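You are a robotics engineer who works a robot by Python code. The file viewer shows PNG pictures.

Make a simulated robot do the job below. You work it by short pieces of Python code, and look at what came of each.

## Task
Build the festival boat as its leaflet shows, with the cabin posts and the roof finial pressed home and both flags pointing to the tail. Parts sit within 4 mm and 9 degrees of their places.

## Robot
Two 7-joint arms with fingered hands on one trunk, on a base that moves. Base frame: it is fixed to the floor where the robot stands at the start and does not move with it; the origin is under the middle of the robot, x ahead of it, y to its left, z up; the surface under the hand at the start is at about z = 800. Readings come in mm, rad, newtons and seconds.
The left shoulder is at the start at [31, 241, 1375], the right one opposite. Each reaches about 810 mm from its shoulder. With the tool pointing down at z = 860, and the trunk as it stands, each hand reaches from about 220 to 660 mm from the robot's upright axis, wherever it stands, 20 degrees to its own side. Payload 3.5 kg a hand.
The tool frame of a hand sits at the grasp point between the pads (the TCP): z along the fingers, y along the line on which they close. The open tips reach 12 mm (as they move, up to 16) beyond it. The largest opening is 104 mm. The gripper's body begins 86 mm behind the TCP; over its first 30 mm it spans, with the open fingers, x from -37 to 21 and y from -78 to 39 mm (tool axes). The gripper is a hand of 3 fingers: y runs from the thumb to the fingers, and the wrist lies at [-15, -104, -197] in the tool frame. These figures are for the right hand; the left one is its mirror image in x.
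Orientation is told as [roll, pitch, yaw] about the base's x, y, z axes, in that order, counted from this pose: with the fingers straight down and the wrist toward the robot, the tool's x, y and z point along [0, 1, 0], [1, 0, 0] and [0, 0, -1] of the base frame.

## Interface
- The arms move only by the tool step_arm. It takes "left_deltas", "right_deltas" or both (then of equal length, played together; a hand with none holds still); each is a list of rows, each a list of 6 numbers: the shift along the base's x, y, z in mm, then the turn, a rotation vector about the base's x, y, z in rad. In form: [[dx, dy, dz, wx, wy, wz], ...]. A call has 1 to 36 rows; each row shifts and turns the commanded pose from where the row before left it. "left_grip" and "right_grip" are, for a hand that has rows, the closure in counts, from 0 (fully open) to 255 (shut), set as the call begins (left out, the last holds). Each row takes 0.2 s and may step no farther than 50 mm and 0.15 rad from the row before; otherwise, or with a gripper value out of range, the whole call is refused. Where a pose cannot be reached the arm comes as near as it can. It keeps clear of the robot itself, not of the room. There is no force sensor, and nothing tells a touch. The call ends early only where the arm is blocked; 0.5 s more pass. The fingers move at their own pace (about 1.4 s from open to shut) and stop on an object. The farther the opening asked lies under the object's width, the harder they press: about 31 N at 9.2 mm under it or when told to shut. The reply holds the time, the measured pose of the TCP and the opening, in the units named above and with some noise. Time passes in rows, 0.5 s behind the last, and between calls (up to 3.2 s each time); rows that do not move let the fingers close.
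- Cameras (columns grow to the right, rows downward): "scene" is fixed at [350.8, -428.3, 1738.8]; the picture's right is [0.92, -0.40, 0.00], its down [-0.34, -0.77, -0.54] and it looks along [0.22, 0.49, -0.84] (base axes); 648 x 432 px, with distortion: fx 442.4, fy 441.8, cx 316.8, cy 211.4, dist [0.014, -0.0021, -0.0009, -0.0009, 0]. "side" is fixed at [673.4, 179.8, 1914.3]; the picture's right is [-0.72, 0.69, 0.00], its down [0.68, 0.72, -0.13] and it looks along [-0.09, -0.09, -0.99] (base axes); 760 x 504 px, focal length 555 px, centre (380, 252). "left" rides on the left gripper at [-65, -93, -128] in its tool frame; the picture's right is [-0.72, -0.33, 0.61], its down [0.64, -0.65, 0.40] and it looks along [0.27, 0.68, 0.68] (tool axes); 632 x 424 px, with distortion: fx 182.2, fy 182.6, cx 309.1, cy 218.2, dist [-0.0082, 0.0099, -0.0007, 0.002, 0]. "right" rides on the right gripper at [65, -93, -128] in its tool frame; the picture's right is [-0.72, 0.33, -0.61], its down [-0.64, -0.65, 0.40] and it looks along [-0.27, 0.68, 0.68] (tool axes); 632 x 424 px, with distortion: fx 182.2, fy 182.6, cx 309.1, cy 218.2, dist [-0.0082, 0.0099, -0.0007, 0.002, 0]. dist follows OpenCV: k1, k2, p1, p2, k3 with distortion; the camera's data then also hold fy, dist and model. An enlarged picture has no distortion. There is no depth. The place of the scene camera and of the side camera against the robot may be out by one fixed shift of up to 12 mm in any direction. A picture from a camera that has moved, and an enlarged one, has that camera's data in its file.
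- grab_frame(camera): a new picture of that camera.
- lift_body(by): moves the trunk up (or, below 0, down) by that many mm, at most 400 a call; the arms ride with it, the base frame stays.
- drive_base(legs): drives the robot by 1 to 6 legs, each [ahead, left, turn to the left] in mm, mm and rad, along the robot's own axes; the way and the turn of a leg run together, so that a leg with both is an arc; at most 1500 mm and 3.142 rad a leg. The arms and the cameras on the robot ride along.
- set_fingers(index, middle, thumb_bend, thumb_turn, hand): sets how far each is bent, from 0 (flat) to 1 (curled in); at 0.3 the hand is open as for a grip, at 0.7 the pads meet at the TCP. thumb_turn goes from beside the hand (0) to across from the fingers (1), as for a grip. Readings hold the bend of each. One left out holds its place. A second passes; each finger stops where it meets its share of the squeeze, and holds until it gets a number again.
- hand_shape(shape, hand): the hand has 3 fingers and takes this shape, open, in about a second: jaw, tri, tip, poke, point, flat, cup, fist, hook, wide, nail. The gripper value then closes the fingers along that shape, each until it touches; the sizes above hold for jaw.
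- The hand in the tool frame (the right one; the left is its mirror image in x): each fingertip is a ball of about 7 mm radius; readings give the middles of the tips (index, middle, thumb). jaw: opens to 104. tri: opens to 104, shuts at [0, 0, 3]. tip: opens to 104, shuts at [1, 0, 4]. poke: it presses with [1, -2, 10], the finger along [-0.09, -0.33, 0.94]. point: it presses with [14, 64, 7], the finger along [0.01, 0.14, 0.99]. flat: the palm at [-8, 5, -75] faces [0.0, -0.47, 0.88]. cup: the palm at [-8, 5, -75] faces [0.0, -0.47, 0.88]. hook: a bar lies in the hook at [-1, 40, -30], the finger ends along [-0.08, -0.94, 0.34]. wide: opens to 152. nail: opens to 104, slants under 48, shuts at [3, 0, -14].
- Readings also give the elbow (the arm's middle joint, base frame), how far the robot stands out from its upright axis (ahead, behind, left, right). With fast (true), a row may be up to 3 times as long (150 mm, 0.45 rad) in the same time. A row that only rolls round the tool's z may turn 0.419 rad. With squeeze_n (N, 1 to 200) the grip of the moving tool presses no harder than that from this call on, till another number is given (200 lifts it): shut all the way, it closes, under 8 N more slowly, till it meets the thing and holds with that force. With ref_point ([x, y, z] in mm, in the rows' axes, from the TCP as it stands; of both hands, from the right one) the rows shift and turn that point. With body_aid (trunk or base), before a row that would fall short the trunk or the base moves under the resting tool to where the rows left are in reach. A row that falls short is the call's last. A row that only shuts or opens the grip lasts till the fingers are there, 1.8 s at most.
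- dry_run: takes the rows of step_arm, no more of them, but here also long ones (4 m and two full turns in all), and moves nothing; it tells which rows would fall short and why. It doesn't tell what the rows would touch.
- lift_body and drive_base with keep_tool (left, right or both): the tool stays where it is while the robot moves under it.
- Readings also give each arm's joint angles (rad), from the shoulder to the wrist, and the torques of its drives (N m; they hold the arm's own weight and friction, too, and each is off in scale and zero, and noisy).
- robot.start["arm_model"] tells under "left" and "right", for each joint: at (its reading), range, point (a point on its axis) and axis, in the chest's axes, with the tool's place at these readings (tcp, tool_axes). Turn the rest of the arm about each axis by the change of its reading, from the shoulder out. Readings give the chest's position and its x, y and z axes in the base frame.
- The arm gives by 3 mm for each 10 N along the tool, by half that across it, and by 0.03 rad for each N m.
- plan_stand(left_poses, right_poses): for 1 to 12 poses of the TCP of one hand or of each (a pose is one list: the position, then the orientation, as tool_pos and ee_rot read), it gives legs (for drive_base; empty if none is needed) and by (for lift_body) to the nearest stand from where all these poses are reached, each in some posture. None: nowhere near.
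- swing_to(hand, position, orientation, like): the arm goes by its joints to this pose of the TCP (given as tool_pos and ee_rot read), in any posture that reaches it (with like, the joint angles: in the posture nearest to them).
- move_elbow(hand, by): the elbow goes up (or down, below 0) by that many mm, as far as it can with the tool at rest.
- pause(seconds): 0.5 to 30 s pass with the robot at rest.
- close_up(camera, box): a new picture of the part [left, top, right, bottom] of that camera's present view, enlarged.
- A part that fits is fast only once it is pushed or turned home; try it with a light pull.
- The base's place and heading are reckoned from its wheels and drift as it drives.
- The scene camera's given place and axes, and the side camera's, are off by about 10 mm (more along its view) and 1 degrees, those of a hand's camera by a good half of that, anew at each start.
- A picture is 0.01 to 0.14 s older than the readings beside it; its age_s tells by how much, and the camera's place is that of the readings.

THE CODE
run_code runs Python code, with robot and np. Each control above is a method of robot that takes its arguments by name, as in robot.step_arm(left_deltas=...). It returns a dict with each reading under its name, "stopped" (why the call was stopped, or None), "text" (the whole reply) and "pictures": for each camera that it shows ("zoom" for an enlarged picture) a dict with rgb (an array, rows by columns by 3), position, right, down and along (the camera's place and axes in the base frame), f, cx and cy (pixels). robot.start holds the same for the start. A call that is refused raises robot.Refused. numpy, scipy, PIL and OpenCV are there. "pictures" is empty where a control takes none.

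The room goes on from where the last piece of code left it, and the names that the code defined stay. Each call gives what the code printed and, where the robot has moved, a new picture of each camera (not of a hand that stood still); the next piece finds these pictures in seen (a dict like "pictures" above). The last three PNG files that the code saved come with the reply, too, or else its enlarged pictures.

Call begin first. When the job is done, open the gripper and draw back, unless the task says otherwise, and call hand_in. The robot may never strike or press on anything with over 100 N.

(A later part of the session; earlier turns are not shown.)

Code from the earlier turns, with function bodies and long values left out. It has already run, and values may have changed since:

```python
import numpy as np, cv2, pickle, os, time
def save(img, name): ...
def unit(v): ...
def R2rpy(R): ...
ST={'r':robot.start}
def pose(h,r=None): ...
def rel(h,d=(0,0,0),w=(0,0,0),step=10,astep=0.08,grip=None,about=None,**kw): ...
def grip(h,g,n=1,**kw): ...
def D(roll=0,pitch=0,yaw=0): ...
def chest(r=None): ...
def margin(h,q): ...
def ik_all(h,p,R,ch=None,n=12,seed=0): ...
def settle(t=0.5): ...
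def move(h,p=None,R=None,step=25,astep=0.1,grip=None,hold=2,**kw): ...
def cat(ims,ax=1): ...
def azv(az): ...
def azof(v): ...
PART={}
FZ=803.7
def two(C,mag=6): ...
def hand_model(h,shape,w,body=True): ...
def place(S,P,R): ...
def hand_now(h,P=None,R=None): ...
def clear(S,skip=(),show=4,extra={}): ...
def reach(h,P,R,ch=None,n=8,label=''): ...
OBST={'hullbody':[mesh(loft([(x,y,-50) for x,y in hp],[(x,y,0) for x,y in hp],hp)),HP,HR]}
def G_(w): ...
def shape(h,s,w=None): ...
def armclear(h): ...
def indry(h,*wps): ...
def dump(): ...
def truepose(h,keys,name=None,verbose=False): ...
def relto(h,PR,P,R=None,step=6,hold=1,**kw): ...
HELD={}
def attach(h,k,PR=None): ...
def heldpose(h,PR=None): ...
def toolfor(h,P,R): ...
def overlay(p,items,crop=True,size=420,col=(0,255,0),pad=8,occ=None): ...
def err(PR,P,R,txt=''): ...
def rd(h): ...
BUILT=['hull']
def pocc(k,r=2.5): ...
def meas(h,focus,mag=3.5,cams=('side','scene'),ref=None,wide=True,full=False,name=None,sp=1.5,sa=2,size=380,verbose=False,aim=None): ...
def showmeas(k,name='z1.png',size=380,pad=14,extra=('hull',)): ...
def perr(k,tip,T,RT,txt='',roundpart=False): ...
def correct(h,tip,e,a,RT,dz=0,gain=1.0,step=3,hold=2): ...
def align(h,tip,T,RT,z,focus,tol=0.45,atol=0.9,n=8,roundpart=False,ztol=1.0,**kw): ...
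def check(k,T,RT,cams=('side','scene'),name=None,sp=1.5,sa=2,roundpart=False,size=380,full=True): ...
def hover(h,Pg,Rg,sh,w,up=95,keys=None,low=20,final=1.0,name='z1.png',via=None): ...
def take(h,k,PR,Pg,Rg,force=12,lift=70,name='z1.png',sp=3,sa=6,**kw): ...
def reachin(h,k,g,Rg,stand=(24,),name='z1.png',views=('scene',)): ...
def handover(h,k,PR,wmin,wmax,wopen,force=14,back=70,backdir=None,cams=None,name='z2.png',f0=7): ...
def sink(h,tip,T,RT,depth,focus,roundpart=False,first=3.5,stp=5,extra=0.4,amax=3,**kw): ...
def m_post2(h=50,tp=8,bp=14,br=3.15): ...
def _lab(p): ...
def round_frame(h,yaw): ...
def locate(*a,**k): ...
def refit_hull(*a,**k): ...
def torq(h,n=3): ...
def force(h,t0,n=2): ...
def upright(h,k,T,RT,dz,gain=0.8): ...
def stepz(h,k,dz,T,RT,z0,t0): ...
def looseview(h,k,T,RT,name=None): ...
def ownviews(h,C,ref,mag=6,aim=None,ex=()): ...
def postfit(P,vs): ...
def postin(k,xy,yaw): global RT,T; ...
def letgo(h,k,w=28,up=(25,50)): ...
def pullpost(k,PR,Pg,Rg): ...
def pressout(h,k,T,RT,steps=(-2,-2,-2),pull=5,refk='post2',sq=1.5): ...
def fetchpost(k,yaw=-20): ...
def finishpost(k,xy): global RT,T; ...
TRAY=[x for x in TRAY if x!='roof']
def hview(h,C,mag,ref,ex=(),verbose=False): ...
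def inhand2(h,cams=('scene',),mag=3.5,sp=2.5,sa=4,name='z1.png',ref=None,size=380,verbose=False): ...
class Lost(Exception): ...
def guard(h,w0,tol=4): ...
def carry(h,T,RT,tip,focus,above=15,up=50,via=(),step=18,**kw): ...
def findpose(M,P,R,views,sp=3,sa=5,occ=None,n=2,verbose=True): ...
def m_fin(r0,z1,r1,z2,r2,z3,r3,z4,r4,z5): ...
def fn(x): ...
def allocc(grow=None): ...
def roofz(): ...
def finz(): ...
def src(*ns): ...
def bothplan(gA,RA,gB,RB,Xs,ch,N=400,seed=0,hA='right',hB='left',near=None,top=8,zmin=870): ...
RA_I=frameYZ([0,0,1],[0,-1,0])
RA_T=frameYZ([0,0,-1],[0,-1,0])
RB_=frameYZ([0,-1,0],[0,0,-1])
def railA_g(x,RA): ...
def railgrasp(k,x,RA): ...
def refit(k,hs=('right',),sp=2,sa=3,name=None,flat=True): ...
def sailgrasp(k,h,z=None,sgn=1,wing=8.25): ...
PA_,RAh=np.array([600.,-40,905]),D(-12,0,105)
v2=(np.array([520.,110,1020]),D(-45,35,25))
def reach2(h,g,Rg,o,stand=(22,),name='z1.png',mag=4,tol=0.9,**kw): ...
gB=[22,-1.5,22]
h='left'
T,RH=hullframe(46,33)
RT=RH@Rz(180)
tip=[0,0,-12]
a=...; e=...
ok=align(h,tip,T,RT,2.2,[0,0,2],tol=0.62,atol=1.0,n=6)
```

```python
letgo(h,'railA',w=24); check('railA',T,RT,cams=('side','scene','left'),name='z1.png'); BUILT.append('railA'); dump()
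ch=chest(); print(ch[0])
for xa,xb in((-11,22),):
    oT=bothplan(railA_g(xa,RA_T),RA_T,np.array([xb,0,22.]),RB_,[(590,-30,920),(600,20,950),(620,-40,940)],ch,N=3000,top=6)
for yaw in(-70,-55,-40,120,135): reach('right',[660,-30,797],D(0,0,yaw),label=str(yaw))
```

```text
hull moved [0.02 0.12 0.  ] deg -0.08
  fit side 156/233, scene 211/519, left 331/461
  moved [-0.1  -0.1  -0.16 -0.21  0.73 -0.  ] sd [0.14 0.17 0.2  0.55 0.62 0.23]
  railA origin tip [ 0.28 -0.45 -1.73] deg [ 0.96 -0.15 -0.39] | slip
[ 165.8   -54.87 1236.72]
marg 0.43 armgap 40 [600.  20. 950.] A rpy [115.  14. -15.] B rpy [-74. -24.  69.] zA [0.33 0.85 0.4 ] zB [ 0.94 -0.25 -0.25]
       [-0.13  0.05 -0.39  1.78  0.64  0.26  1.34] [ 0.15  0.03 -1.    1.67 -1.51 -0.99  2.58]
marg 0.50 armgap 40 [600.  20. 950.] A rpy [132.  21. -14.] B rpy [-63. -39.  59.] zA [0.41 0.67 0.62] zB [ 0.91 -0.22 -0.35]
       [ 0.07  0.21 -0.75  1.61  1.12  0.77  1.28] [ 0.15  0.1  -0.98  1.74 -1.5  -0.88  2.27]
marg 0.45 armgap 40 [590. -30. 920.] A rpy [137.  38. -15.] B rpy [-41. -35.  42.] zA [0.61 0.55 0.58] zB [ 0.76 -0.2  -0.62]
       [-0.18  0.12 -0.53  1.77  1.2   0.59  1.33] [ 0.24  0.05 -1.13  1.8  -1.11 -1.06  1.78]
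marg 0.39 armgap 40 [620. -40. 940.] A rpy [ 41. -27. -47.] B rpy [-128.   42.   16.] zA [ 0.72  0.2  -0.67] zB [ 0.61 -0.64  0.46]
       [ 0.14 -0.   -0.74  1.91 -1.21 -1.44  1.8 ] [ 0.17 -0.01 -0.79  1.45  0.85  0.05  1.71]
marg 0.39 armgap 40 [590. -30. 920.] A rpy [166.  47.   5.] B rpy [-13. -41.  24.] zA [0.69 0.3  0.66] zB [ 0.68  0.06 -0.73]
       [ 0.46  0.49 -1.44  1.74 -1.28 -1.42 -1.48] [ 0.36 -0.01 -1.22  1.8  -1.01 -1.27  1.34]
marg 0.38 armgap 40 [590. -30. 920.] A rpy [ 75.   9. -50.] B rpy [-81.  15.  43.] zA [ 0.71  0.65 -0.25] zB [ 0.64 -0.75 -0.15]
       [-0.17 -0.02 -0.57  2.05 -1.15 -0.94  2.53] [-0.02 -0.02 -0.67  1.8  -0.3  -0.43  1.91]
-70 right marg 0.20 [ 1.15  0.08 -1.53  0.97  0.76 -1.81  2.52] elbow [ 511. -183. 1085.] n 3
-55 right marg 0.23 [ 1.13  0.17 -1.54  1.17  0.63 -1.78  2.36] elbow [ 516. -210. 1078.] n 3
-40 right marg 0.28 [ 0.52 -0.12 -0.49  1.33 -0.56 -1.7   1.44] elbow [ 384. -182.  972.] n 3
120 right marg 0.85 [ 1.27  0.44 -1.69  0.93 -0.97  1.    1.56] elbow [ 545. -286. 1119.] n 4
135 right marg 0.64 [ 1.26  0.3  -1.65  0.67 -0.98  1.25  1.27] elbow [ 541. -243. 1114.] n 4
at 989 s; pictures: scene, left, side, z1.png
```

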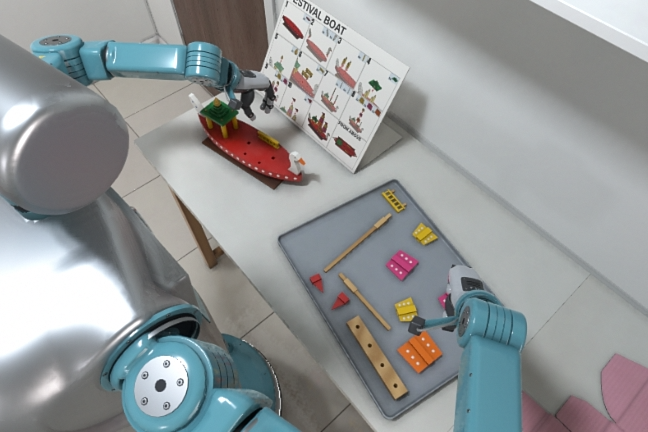

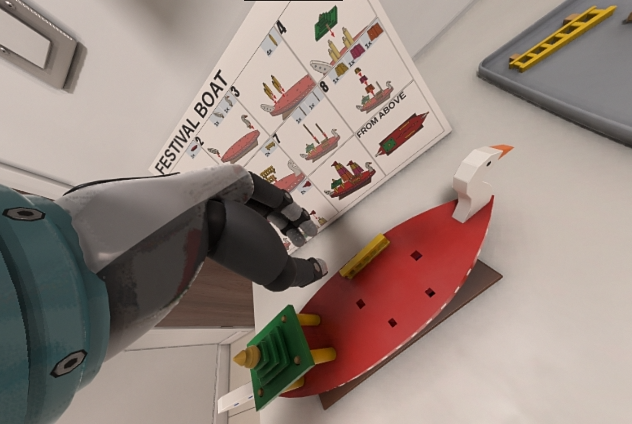

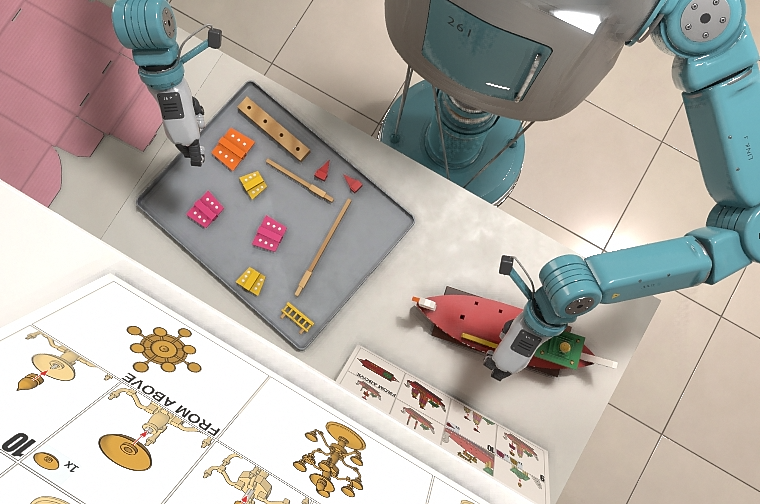

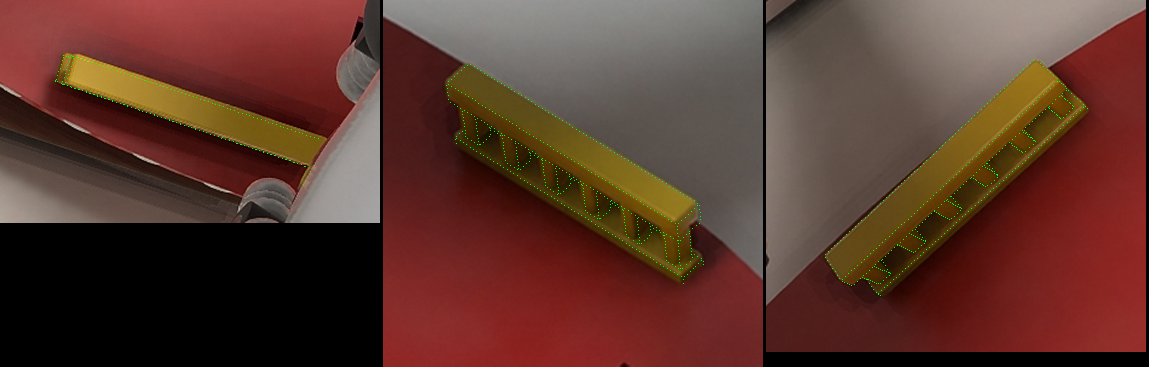

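```python
move('left',[450,300,1050],D(0,0,28)); settle()
check('railA',T,RT,cams=('side','scene'),name='z1.png')
def flat(k,c,az,zc,zfl=4):
    x=azv(az); R=np.stack([np.cross([0,0,1],x),[0,0,1],x],1); return np.r_[c[:2],FZ+zfl]-R[:,2]*zc,R
old=PART['railB']
for c in[(560,35),(575,40),(590,45)]:
  for az in(125,135,145):
    P,R=flat('railB',np.array(c,float),az,10.9); PART['railB']=[old[0],P,R]; res=[]
    for x,RA in((0,RA_T),(-10,RA_I)):
        Pg,Rg=railgrasp('railB',x,RA); qs=ik_all('right',Pg,Rg,n=3); o=clear(place(hand_model('right','nail',32),Pg,Rg),skip=['railB'],show=0); o=[a for a in o if a[0]!='table']
        res.append('m %.2f %s %.1f'%(margin('right',qs[0]) if qs else -1,*o[0]))
    print(c,az,res)
PART['railB']=old
Pg,Rg=railgrasp('railB',0,RA_T); reach('right',Pg,Rg); clear(place(hand_model('right','nail',32),Pg,Rg))
```

```text
move off by [-0.46  3.57 -0.48] deg 0.4
  fit side 146/252, scene 290/523
  moved [ 0.01  0.09 -0.06  0.07 -0.13 -0.  ] sd [0.14 0.25 0.22 0.62 0.76 0.23]
  railA origin tip [ 1.22 -0.48 -1.79] deg [ 0.94  0.31 -0.39] | slip
(560, 35) 125 ['m 0.08 rim 5.2', 'm 0.76 rim 3.5']
(560, 35) 135 ['m 0.13 rim 9.9', 'm 0.70 rim 6.2']
(560, 35) 145 ['m 0.18 rim 15.6', 'm 0.63 rim 10.2']
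(575, 40) 125 ['m 0.11 rim 1.8', 'm 0.73 rim 0.3']
(575, 40) 135 ['m 0.14 rim 6.6', 'm 0.66 rim 3.3']
(575, 40) 145 ['m 0.19 rim 12.4', 'm 0.57 rim 7.0']
(590, 45) 125 ['m 0.14 rim -1.3', 'm 0.68 rim -2.4']
(590, 45) 135 ['m 0.16 rim 3.2', 'm 0.60 rim -0.1']
(590, 45) 145 ['m 0.20 rim 9.1', 'm 0.50 rim 3.7']
 right marg 0.43 [ 1.16  0.02 -1.39  0.6   0.53 -0.86  1.13] elbow [ 507. -166. 1095.] n 3
  clear rim -2.8, table 3.4, railB 5.0, mastL 15.1
at 991 s; pictures: scene, left, side, z1.png
```

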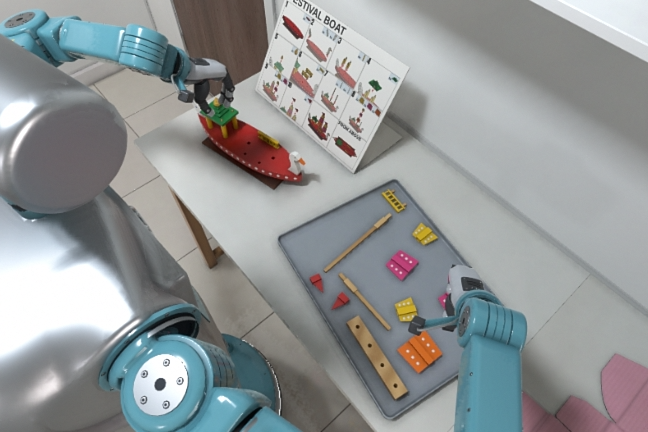

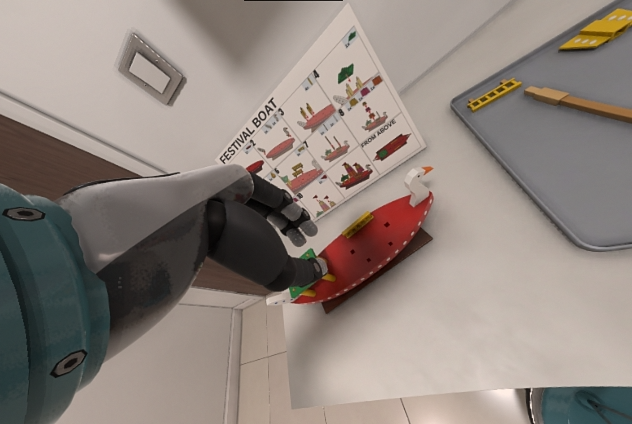

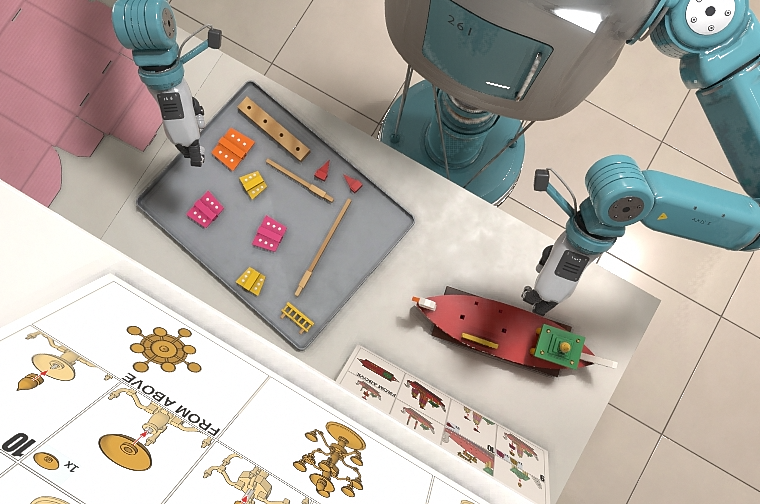

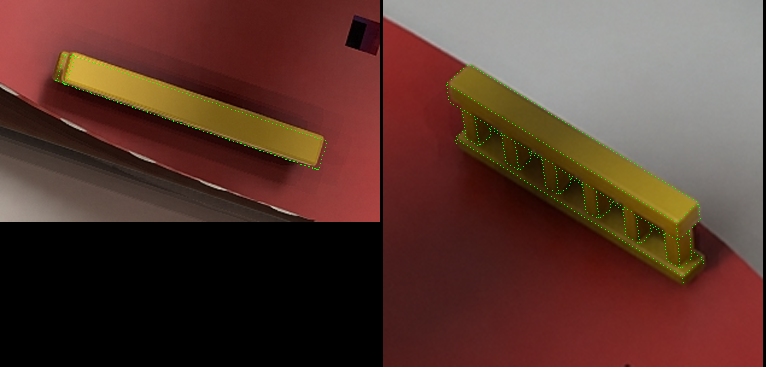

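```python
PART['railA']=[PART['railA'][0],T,RT]; dump()
M,P,R=PART['railB']; print(R)
for x in(-10,-5,0,5,10):
    for w,dy in((32,0),(30,-1.5),(28,-1)):
        Pg,Rg=railgrasp('railB',x,RA_T); Pg=Pg+Rg[:,1]*dy; o=dict(clear(place(hand_model('right','nail',w),Pg,Rg),show=0)); print(x,w,dy,'rim %.1f rail %.1f mastL %.1f'%(o['rim'],o['railB'],o['mastL']))
print(OBST['rim'][0][0].round(0),OBST['rim'][1])
vs=two(P,6); save(cat([overlay(v,[PART['railB'],OBST['rim']],crop=False,size=760) for v in vs]),'z1.png')
```

```text
[[ 0.13 -0.02 -0.99]
 [-0.99  0.   -0.13]
 [ 0.    1.   -0.01]]
-10 32 0 rim -2.6 rail 3.5 mastL 25.0
-10 30 -1.5 rim -0.8 rail 2.6 mastL 25.1
-10 28 -1 rim -0.5 rail 2.1 mastL 25.0
-5 32 0 rim -2.7 rail 5.0 mastL 20.1
-5 30 -1.5 rim -0.9 rail 2.6 mastL 20.1
-5 28 -1 rim -0.6 rail 2.1 mastL 20.0
0 32 0 rim -2.8 rail 5.0 mastL 15.1
0 30 -1.5 rim -1.0 rail 2.6 mastL 15.2
0 28 -1 rim -0.7 rail 2.1 mastL 15.0
5 32 0 rim -2.8 rail 5.1 mastL 10.1
5 30 -1.5 rim -1.1 rail 2.6 mastL 10.2
5 28 -1 rim -0.8 rail 2.1 mastL 10.0
10 32 0 rim -2.8 rail 3.9 mastL 5.2
10 30 -1.5 rim -1.1 rail 2.6 mastL 5.3
10 28 -1 rim -0.8 rail 2.1 mastL 5.0
[[ 522. -370.  802.]
 [ 476.   79.  802.]
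 [ 476.   79.  814.]
 [ 522. -370.  814.]
 [ 523. -369.  802.]
 [ 477.   80.  802.]
 [ 477.   80.  814.]
 [ 523. -369.  814.]
 [ 476.   79.  802.]
 [ 824.  116.  802.]
 [ 824.  116.  814.]
 [ 476.   79.  814.]
 [ 477.   80.  802.]
 [ 825.  117.  802.]
 [ 825.  117.  814.]
 [ 477.   80.  814.]
 [ 824.  116.  802.]
 [ 870. -336.  802.]
 [ 870. -336.  814.]
 [ 824.  116.  814.]
 [ 825.  117.  802.]
 [ 871. -335.  802.]
 [ 871. -335.  814.]
 [ 825.  117.  814.]
 [ 870. -336.  802.]
 [ 522. -370.  802.]
 [ 522. -370.  814.]
 [ 870. -336.  814.]
 [ 871. -335.  802.]
 [ 523. -369.  802.]
 [ 523. -369.  814.]
 [ 871. -335.  814.]] [0. 0. 0.]
at 991 s; pictures: z1.png
```

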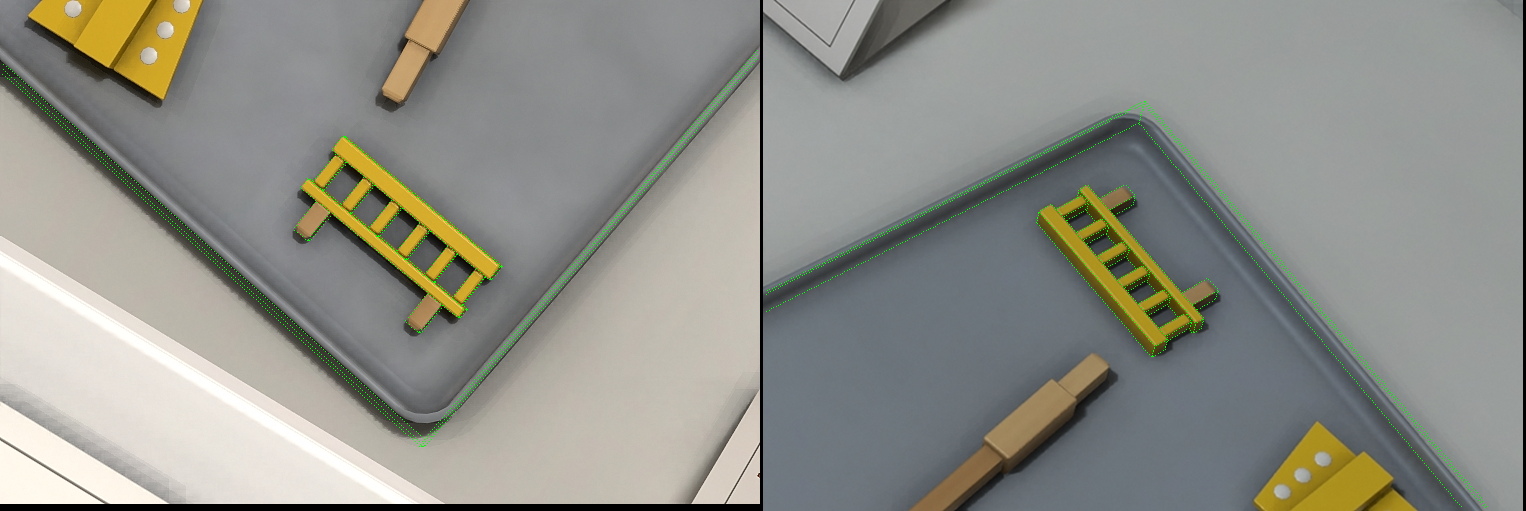

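```python
h='right'; M,P,R=PART['railB']; Rg=D(0,0,azof(-R[:,2])); Pg=P+R@[-2,0,10.0]; Pg[2]=816.3
clear(place(hand_model(h,'tip',31),Pg,Rg)); clear(place(hand_model(h,'tip',31),Pg-Rg[:,1]*14,Rg),skip=['railB'])
PR=hover(h,Pg,Rg,'tip',31,up=70,low=22,final=1.5,via=[(np.array([740.,-80,920]),D(0,0,15))]); rd(h)
```

```text
clear railB 4.0, table 5.2, rim 9.7, mastL 21.7
  clear table 5.2, mastL 20.5, rim 22.6, YB 74.4
  clear railB 4.0, table 5.2, rim 9.7, mastL 21.7
  arm right leaf 199, head 203 q [ 1.53  0.16 -1.89  0.98  0.96 -0.95  1.36] marg 0.56
    err [  0.84   0.67 -20.35] deg [ 0.02 -0.43  0.02]
    err [-0.12  0.24 -1.91] deg [0.16 0.4  0.01]
  arm right mastL 154, head 161 q [ 1.37  0.06 -1.89  0.72  0.92 -0.82  1.32] marg 0.46
  right w 31.6 [[-0.2, 21.9, 4.1], [-9.2, -3.4, -48.2], [-0.9, -23.6, 2.3]]
at 1002 s; pictures: scene, right, side, z1.png
```

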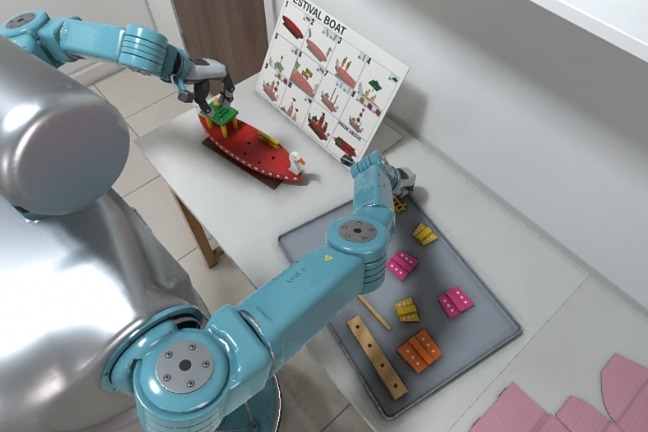

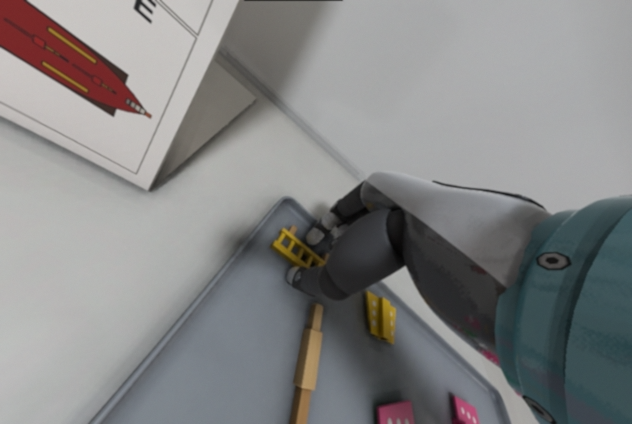

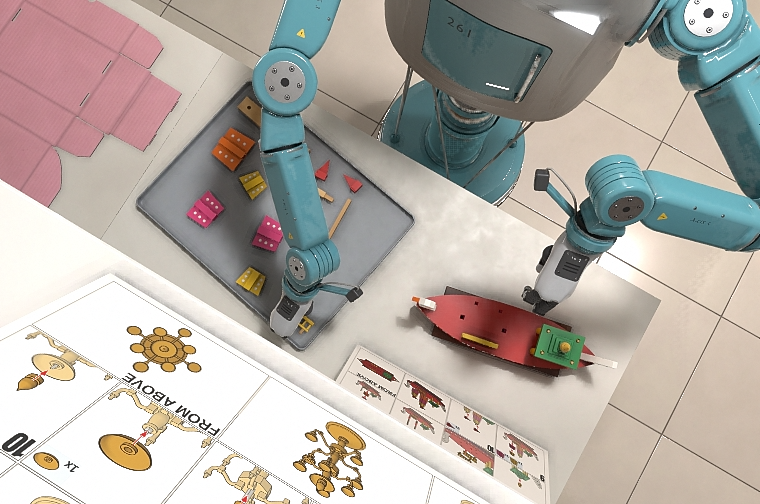

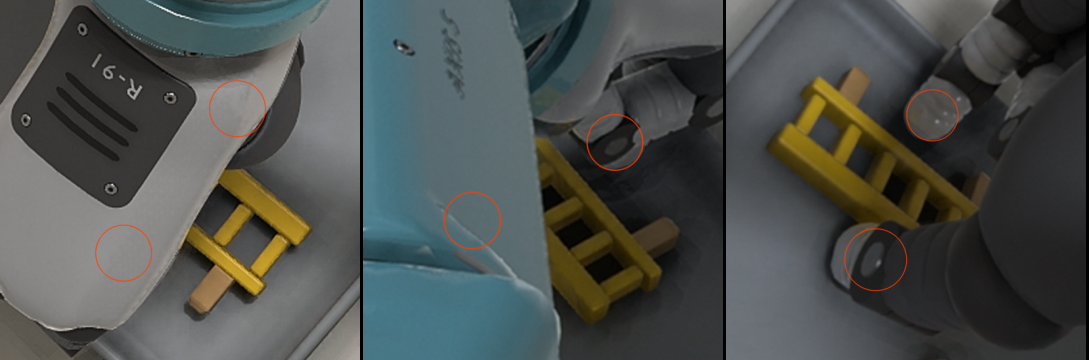

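```python
rel(h,[0,0,-1.5]); rel(h,-Rg[:,1]*18+Rg[:,0]*2,step=3); rel(h,Rg[:,1]*4,step=2); rel(h,[0,0,25],step=6); rel(h,[-30,-25,30],step=12); settle()
PART['railB'][1]=PART['railB'][1]-Rg[:,1]*12; refit('railB',sp=3,sa=6,name='z1.png')
def flatten(k,zfl):
    M,P,R=PART[k]; c=M[0].mean(0); C=P+R@c; x=unit(np.r_[R[:2,2],0]); R=np.stack([np.cross([0,0,1],x),[0,0,1],x],1); P=C-R@c; P[2]=FZ+zfl; PART[k]=[M,P,R]
flatten('railB',4); Pg,Rg=railgrasp('railB',-3,RA_T); clear(place(hand_model('right','nail',31),Pg,Rg))
```

```text
search 0.70 [-1.06  0.26  0.3  -0.17 -0.67  2.38]
  refit railB [780.24  60.26 808.43] moved [-1.25  0.63  0.56] [-0.34 -0.29  2.4 ] up-az -170.0
  clear table 3.4, railB 4.5, rim 8.1, mastL 17.7
at 1008 s; pictures: scene, right, side, z1.png
```

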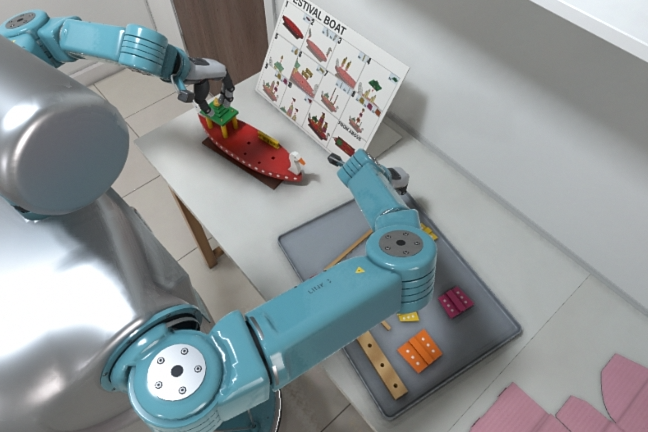

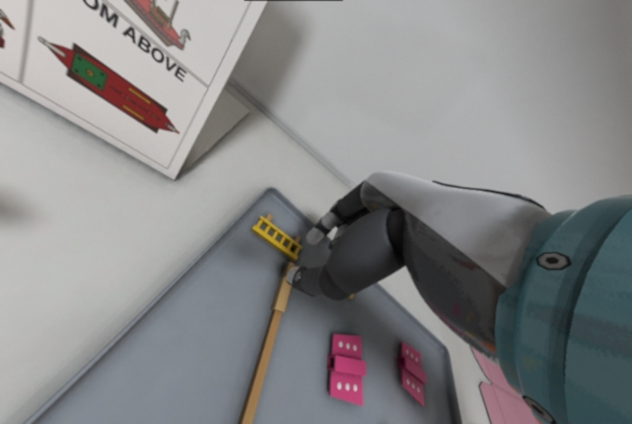

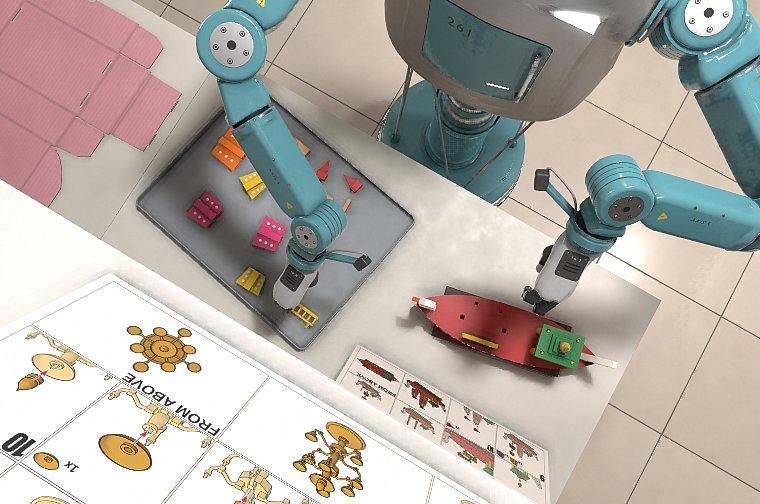

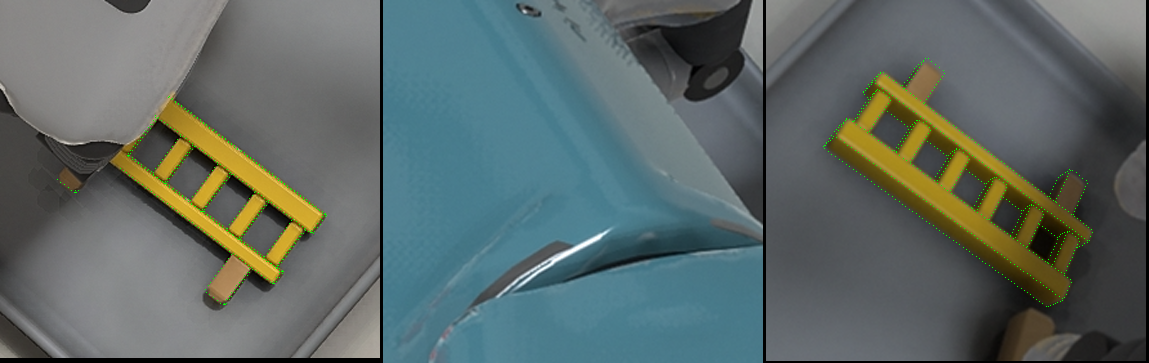

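```python
s36='''
def nailtake(h,k,Pg,Rg,w,wr,up=50,lift=20,force=5,via=None,name='z1.png',cams=('side','scene'),press=1.0):
    o=[a for a in clear(place(hand_model(h,'nail',w),Pg,Rg),skip=[k],show=0) if a[0]!='table']
    if o[0][1]<2: print('too near',o[0]); return None
    PR=hover(h,Pg,Rg,'nail',w,up=up,low=22,final=4,via=via,name=None)
    if PR is None: return None
    if np.linalg.norm((PR[0]-Pg)[:2])>1.0: relto(h,PR,Pg+[0,0,3.5],step=2); settle(); PR,p=truepose(h,TRAY); err(PR,Pg,Rg)
    relto(h,PR,Pg-[0,0,press],step=2); grip(h,255,n=3,squeeze_n=force); rd(h); attach(h,k,(Pg,Rg)); TRAY.remove(k)
    rel(h,[0,0,lift],step=6); settle(); rd(h); w1=ST['r'][h+'_gripper_width']
    if not wr[0]<w1<wr[1]: raise Lost('opening %.1f'%w1)
    o=inhand2(h,cams=cams,mag=4,name=name,sa=6); print(HELD[h][2]); return o
def lowcarry(h,Pt,Rt,over=35,via=(),cams=('side','scene'),name='z2.png'):
    k=HELD[h][0]; w0=ST['r'][h+'_gripper_width']; Pq,Rq=toolfor(h,Pt,Rt); p,r=pose(h); p1=np.r_[p[:2],max(p[2],Pq[2]+over)]
    clear(hand_now(h,Pq,Rq),skip=[k])
    if not indry(h,(p1,r),*via,(Pq+[0,0,over],Rq),(Pq,Rq)): return None
    move(h,p1,r,step=10)
    for v in via: move(h,*v,step=15,astep=0.08)
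    move(h,Pq+[0,0,over],Rq,step=15,astep=0.08); guard(h,w0); move(h,Pq+[0,0,8],Rq,step=8); settle(); armclear(h)
    o=inhand2(h,cams=cams,mag=4,name=name); print('  above target',PART[k][1]-Pt); return o
def setdown(h,zfl,w,up=(20,25),back=(0,0,0)):
    k=HELD[h][0]; M,P,R=PART[k]; dz=(P+R@M[0].mean(0)*[0,0,1])[2]-(FZ+zfl); rel(h,[0,0,-dz+0.4],step=2); settle(); PART[k]=[M,P-[0,0,dz],R]
    grip(h,G_(w)); HELD.pop(h); rel(h,[0,0,up[0]],step=5); rel(h,np.array([0,0,up[1]])+back,step=12); TRAY.append(k); settle(); refit(k,hs=(h,),name='z1.png'); flatten(k,zfl); dump()
'''
open('tb36.py','w').write(s36); exec(s36)
o=nailtake(h,'railB',Pg,Rg,31,(14,22),up=45)
if o:
    Pt,Rt=flat('railB',np.array([562.,33]),143,10.9); o=lowcarry(h,Pt,Rt)
```

```text
clear table 3.4, railB 4.5, rim 8.1, mastL 17.7
  arm right head 174, mastL 177 q [ 1.45  0.15 -1.93  0.96  0.88 -0.89  1.41] marg 0.56
    err [ -0.61  -0.68 -22.21] deg [-0.    0.12 -0.38]
    err [ 0.31 -0.21 -3.86] deg [ 0.01 -0.18 -0.33]
  arm right mastL 138, table 150 q [ 1.35  0.09 -1.93  0.8   0.86 -0.8   1.38] marg 0.49
  right w 19.7 [[3.1, 16.3, -14.8], [-8.4, -3.6, -50.4], [1.9, -19.2, -15.2]]
  right w 17.3 [[3.3, 16.1, -12.1], [-8.9, -4.1, -56.5], [2.8, -16.7, -14.9]]
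  search 0.49 [-0.37 -0.58 -1.03  0.13  0.81  0.85]
  fit right 253/330, side 123/179, scene 115/233
  moved [-0.   -0.01  0.01 -0.1   0.19 -0.03] sd [0.16 0.12 0.22 0.64 0.87 0.35]
  in hand [-1.18 10.5  -9.72] change [-0.48 -0.4   1.28] [ 2.14 -0.05 -0.69] tool-read [-1.05  0.41  0.4 ]
[[-1.    0.   -0.01]
 [ 0.01  0.04 -1.  ]
 [-0.   -1.   -0.04]]
  clear table 4.2, rim 18.4, mastL 25.3, head 55.2
  arm right head 134, rim 136 q [ 1.29  0.01 -1.92  1.41  0.83 -1.76  2.57] marg 0.24
  search 0.58 [-0.41  0.6   0.03 -1.18 -0.58 -1.74]
  fit right 249/316, side 170/204
  moved [ 0.02 -0.02 -0.03  0.06 -0.05  0.07] sd [0.19 0.2  0.29 0.8  0.93 0.55]
  in hand [-1.15 10.04 -9.82] change [ 0.03 -0.47 -0.1 ] [-1.17 -0.31  1.47] tool-read [-1.77  0.12 -0.56]
  above target [-0.78  0.12  7.78]
at 1026 s; pictures: scene, right, side, z1.png, z2.png
```

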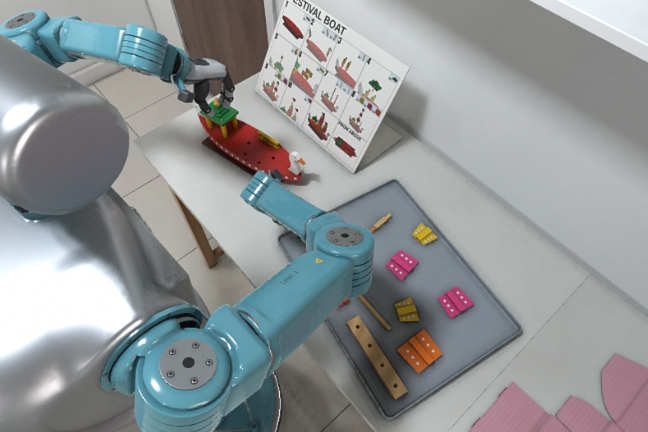

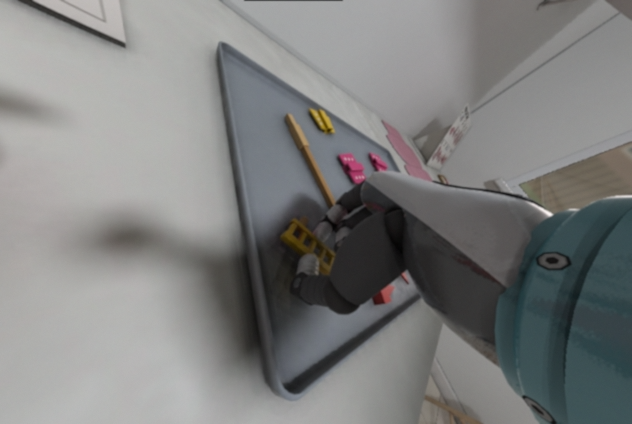

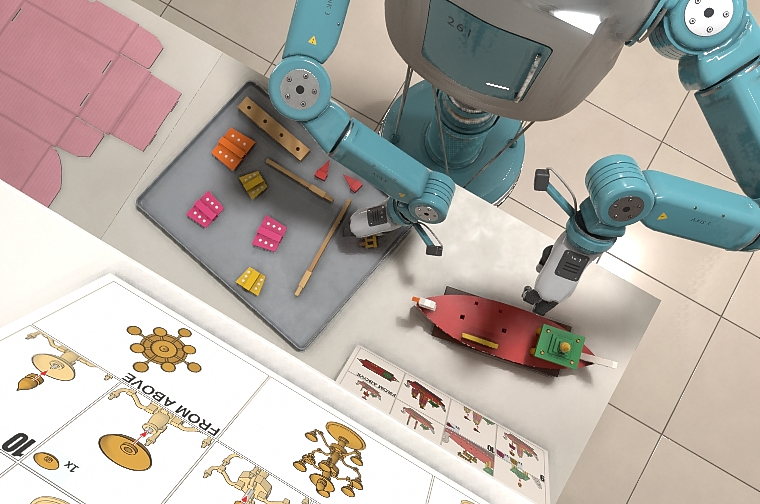

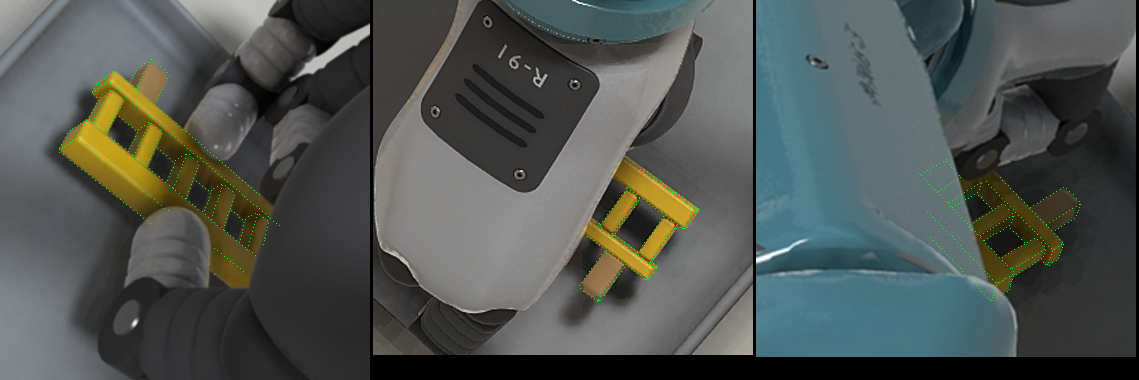

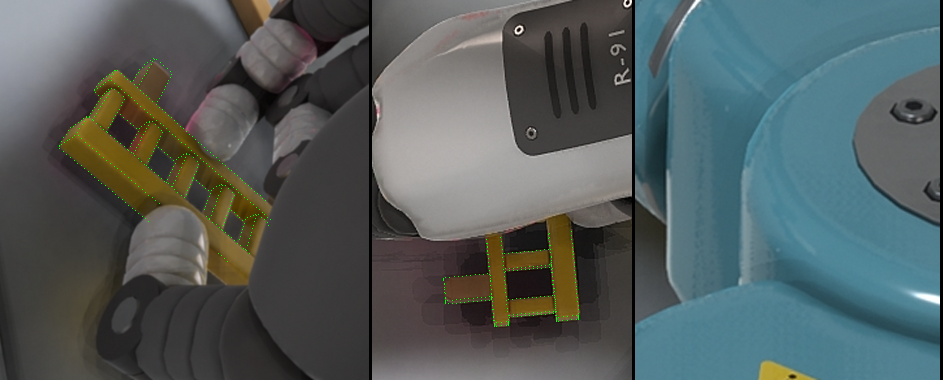

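```python
setdown(h,4,32,back=(20,-30,0))
Pg,Rg=railgrasp('railB',-10,RA_I); print(Pg,np.degrees(R2rpy(Rg)))
o=nailtake(h,'railB',Pg,Rg,32,(14,22),up=55,via=[(np.array([600.,-20,870]),D(0,0,30)),(np.array([600.,-10,870]),D(0,0,95))],name='z2.png')
```

```text
search 0.64 [ 0.92 -0.36  1.42  1.02 -0.05  0.3 ]
  refit railB [570.9   26.2  809.29] moved [ 0.97 -0.36  1.41] [ 0.98 -0.49  0.08] up-az 141.9
[569.92  42.6  796.7 ] [  0.     0.   141.86]
  clear railB 2.4, table 3.4, rim 10.8, mastL 22.4
move off by [-0.74  2.58  1.39] deg 0.2
move off by [ 1.93 -1.7  -0.01] deg 0.2
move off by [-2.3   0.91  1.69] deg 0.3
  arm right mastL 187, rack 192 q [ 1.09  0.31 -1.21  1.21  1.64 -1.38 -1.41] marg 0.63
move off by [ 1.61 -0.27 -2.01] deg 0.4
    err [ -0.35  -0.89 -19.39] deg [0.21 0.27 0.14]
    err [-0.21 -0.81 -4.21] deg [ 0.18 -0.06 -0.38]
  arm right mastL 137, PB 149 q [ 1.05  0.25 -1.25  1.03  1.64 -1.32 -1.55] marg 0.65
  right w 19.0 [[3.8, 16.1, -14.0], [-8.5, -2.1, -50.7], [1.3, -18.1, -15.0]]
  right w 17.3 [[3.8, 16.1, -14.0], [-8.5, -3.0, -56.2], [2.2, -17.2, -15.2]]
  search 0.59 [ 0.65  0.73 -0.8  -1.04 -0.6   0.22]
  fit right 341/423, side 23/37, scene 288/447
  moved [ 0.02 -0.02  0.07 -0.17 -0.34 -0.02] sd [0.09 0.15 0.23 0.6  0.74 0.26]
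  in hand [ 11.13 -11.06 -10.54] change [-1.17 -0.16  0.46] [ 2.42  0.23 -0.07] tool-read [-0.94 -0.08 -0.94]
[[ 1.   -0.    0.  ]
 [-0.    0.04  1.  ]
 [-0.   -1.    0.04]]
at 1050 s; pictures: scene, right, side, z1.png, z2.png
```

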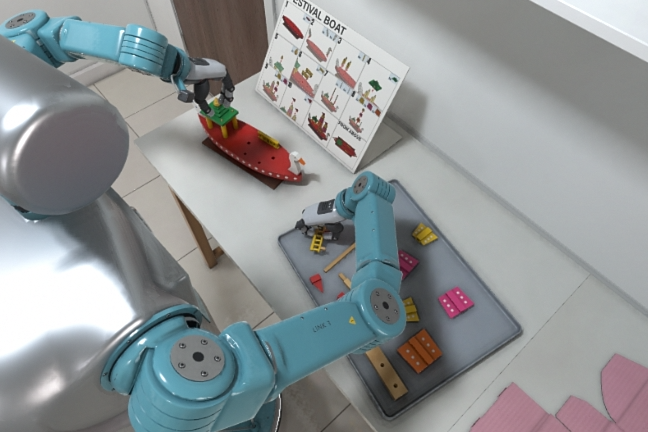

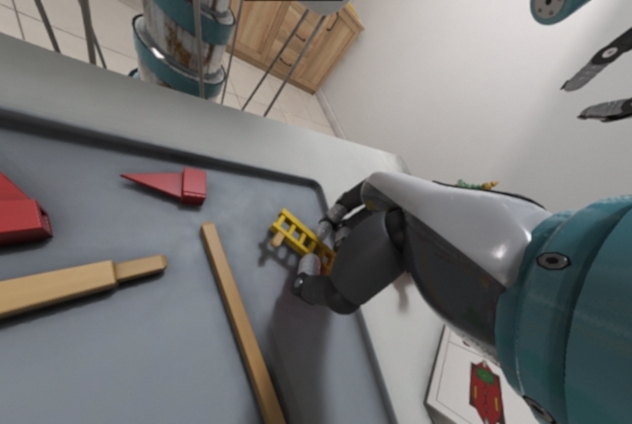

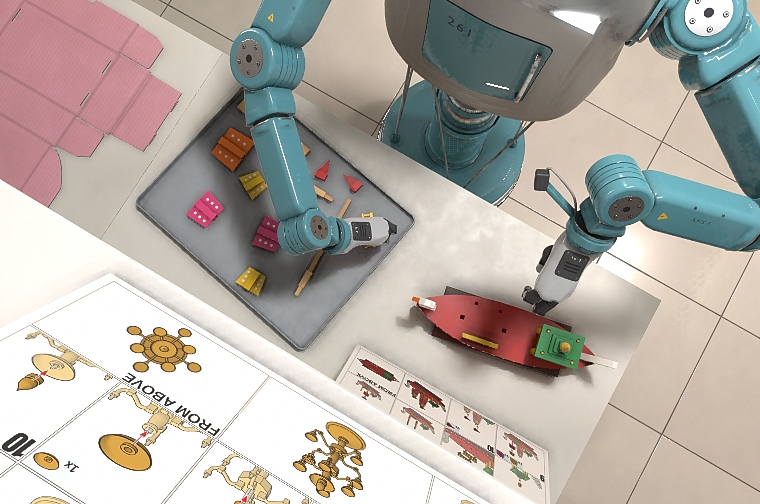

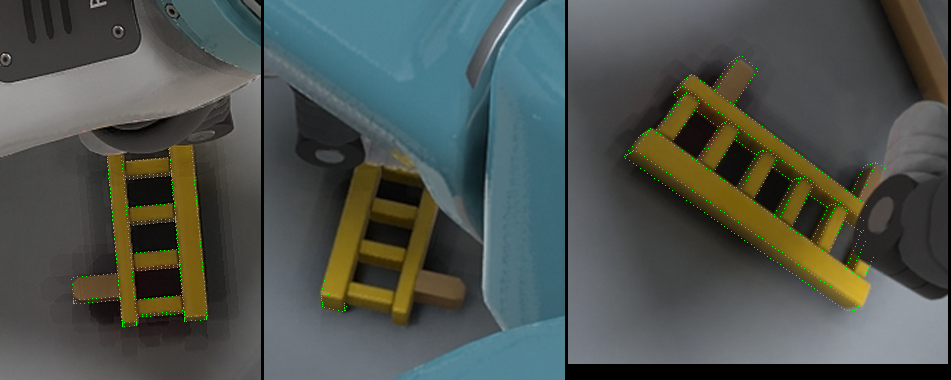

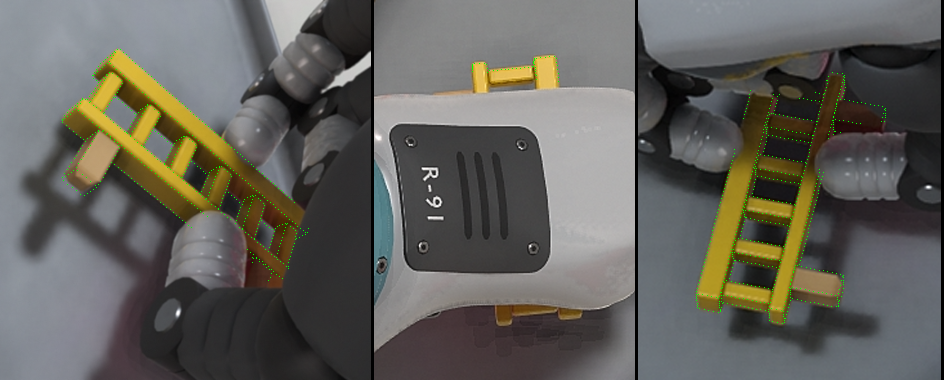

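```python
w0=ST['r']['right_gripper_width']; Pp,Rp=heldpose('right',(PA_,RAh)); Pb,Rb=Pp+Rp@np.array(gB),Rp@RB_
assert indry('right',(pose(h)[0]+[0,0,50],pose(h)[1]),(PA_,RAh)) and indry('left',v2,(Pb-Rb[:,2]*60,Rb),(Pb,Rb))
rel('right',[0,0,50],step=12); move('right',PA_,RAh,step=15,astep=0.08); guard('right',w0); armclear('right')
shape('left','tri',22); move('left',*v2); armclear('left'); move('left',Pb-Rb[:,2]*60,Rb); settle(); armclear('left'); guard('right',w0)
o=inhand2('right',cams=('left','side','scene'),mag=4,name='z2.png'); print(HELD['right'][2])
gB=[22,-1.5,22.5]
o=reach2('left',gB,RB_,o)
```

```text
arm right rack 224, rim 229 q [ 0.97  0.83 -1.11  1.9   1.31 -0.99 -0.67] marg 0.61
  arm left fin 188, roof 200 q [ 1.    0.67 -0.92  2.04  1.21 -1.32  1.7 ] marg 0.47
move off by [2.7  0.81 1.64] deg 0.3
  arm left head 87, hullbody 116 q [ 0.6   0.41 -0.89  1.66  1.33 -0.93  2.01] marg 0.82
  search 0.54 [-0.11 -1.53  0.76  2.27  0.83  1.32]
  fit right 318/424, left 93/149, side 86/107, scene 193/302
  moved [ 0.    0.   -0.01 -0.1   0.02 -0.03] sd [0.08 0.11 0.15 0.72 0.36 0.27]
  in hand [ 11.35 -12.62 -10.97] change [ 0.21 -1.56 -0.43] [-2.2   0.55 -0.7 ] tool-read [-1.54  1.31  1.02]
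[[ 1.   -0.01  0.01]
 [-0.01  0.    1.  ]
 [-0.01 -1.    0.  ]]
    err [ -4.65   3.57 -59.65] deg [1.79 1.   0.62]
  search 0.53 [-0.08  0.04  0.14  0.19 -0.24  0.04]
  fit right 313/424, left 51/108, side 85/107, scene 195/303
  moved [ 0.   -0.   -0.01 -0.05  0.01 -0.02] sd [0.09 0.12 0.16 0.75 0.4  0.28]
  in hand [ 11.38 -12.6  -10.97] change [ 0.04  0.02 -0.  ] [ 0.13 -0.1   0.06] tool-read [-1.52  1.33  1.  ]
    err [  2.04   0.9  -21.67] deg [-0.1  -0.07 -0.31]
  search 0.50 [-0.1  -0.02  0.24  0.23 -0.21 -0.14]
  fit right 300/425, left 44/84, side 87/107, scene 175/294
  moved [-0.   -0.01 -0.   -0.09  0.02 -0.01] sd [0.09 0.13 0.18 0.81 0.44 0.29]
  in hand [ 11.42 -12.68 -11.12] change [ 0.04 -0.08 -0.15] [ 0.29  0.17 -0.02] tool-read [-1.47  1.42  0.83]
    err [-0.65 -0.81  0.28] deg [-0.4  -0.09 -0.02]
  hand gap 3.7 tips in part [[ 13.35 -18.31  18.86]
 [ 30.35 -18.71  19.03]
 [ 21.24  17.29  19.4 ]]
at 1064 s; pictures: scene, right, left, side, z2.png, z1.png
```

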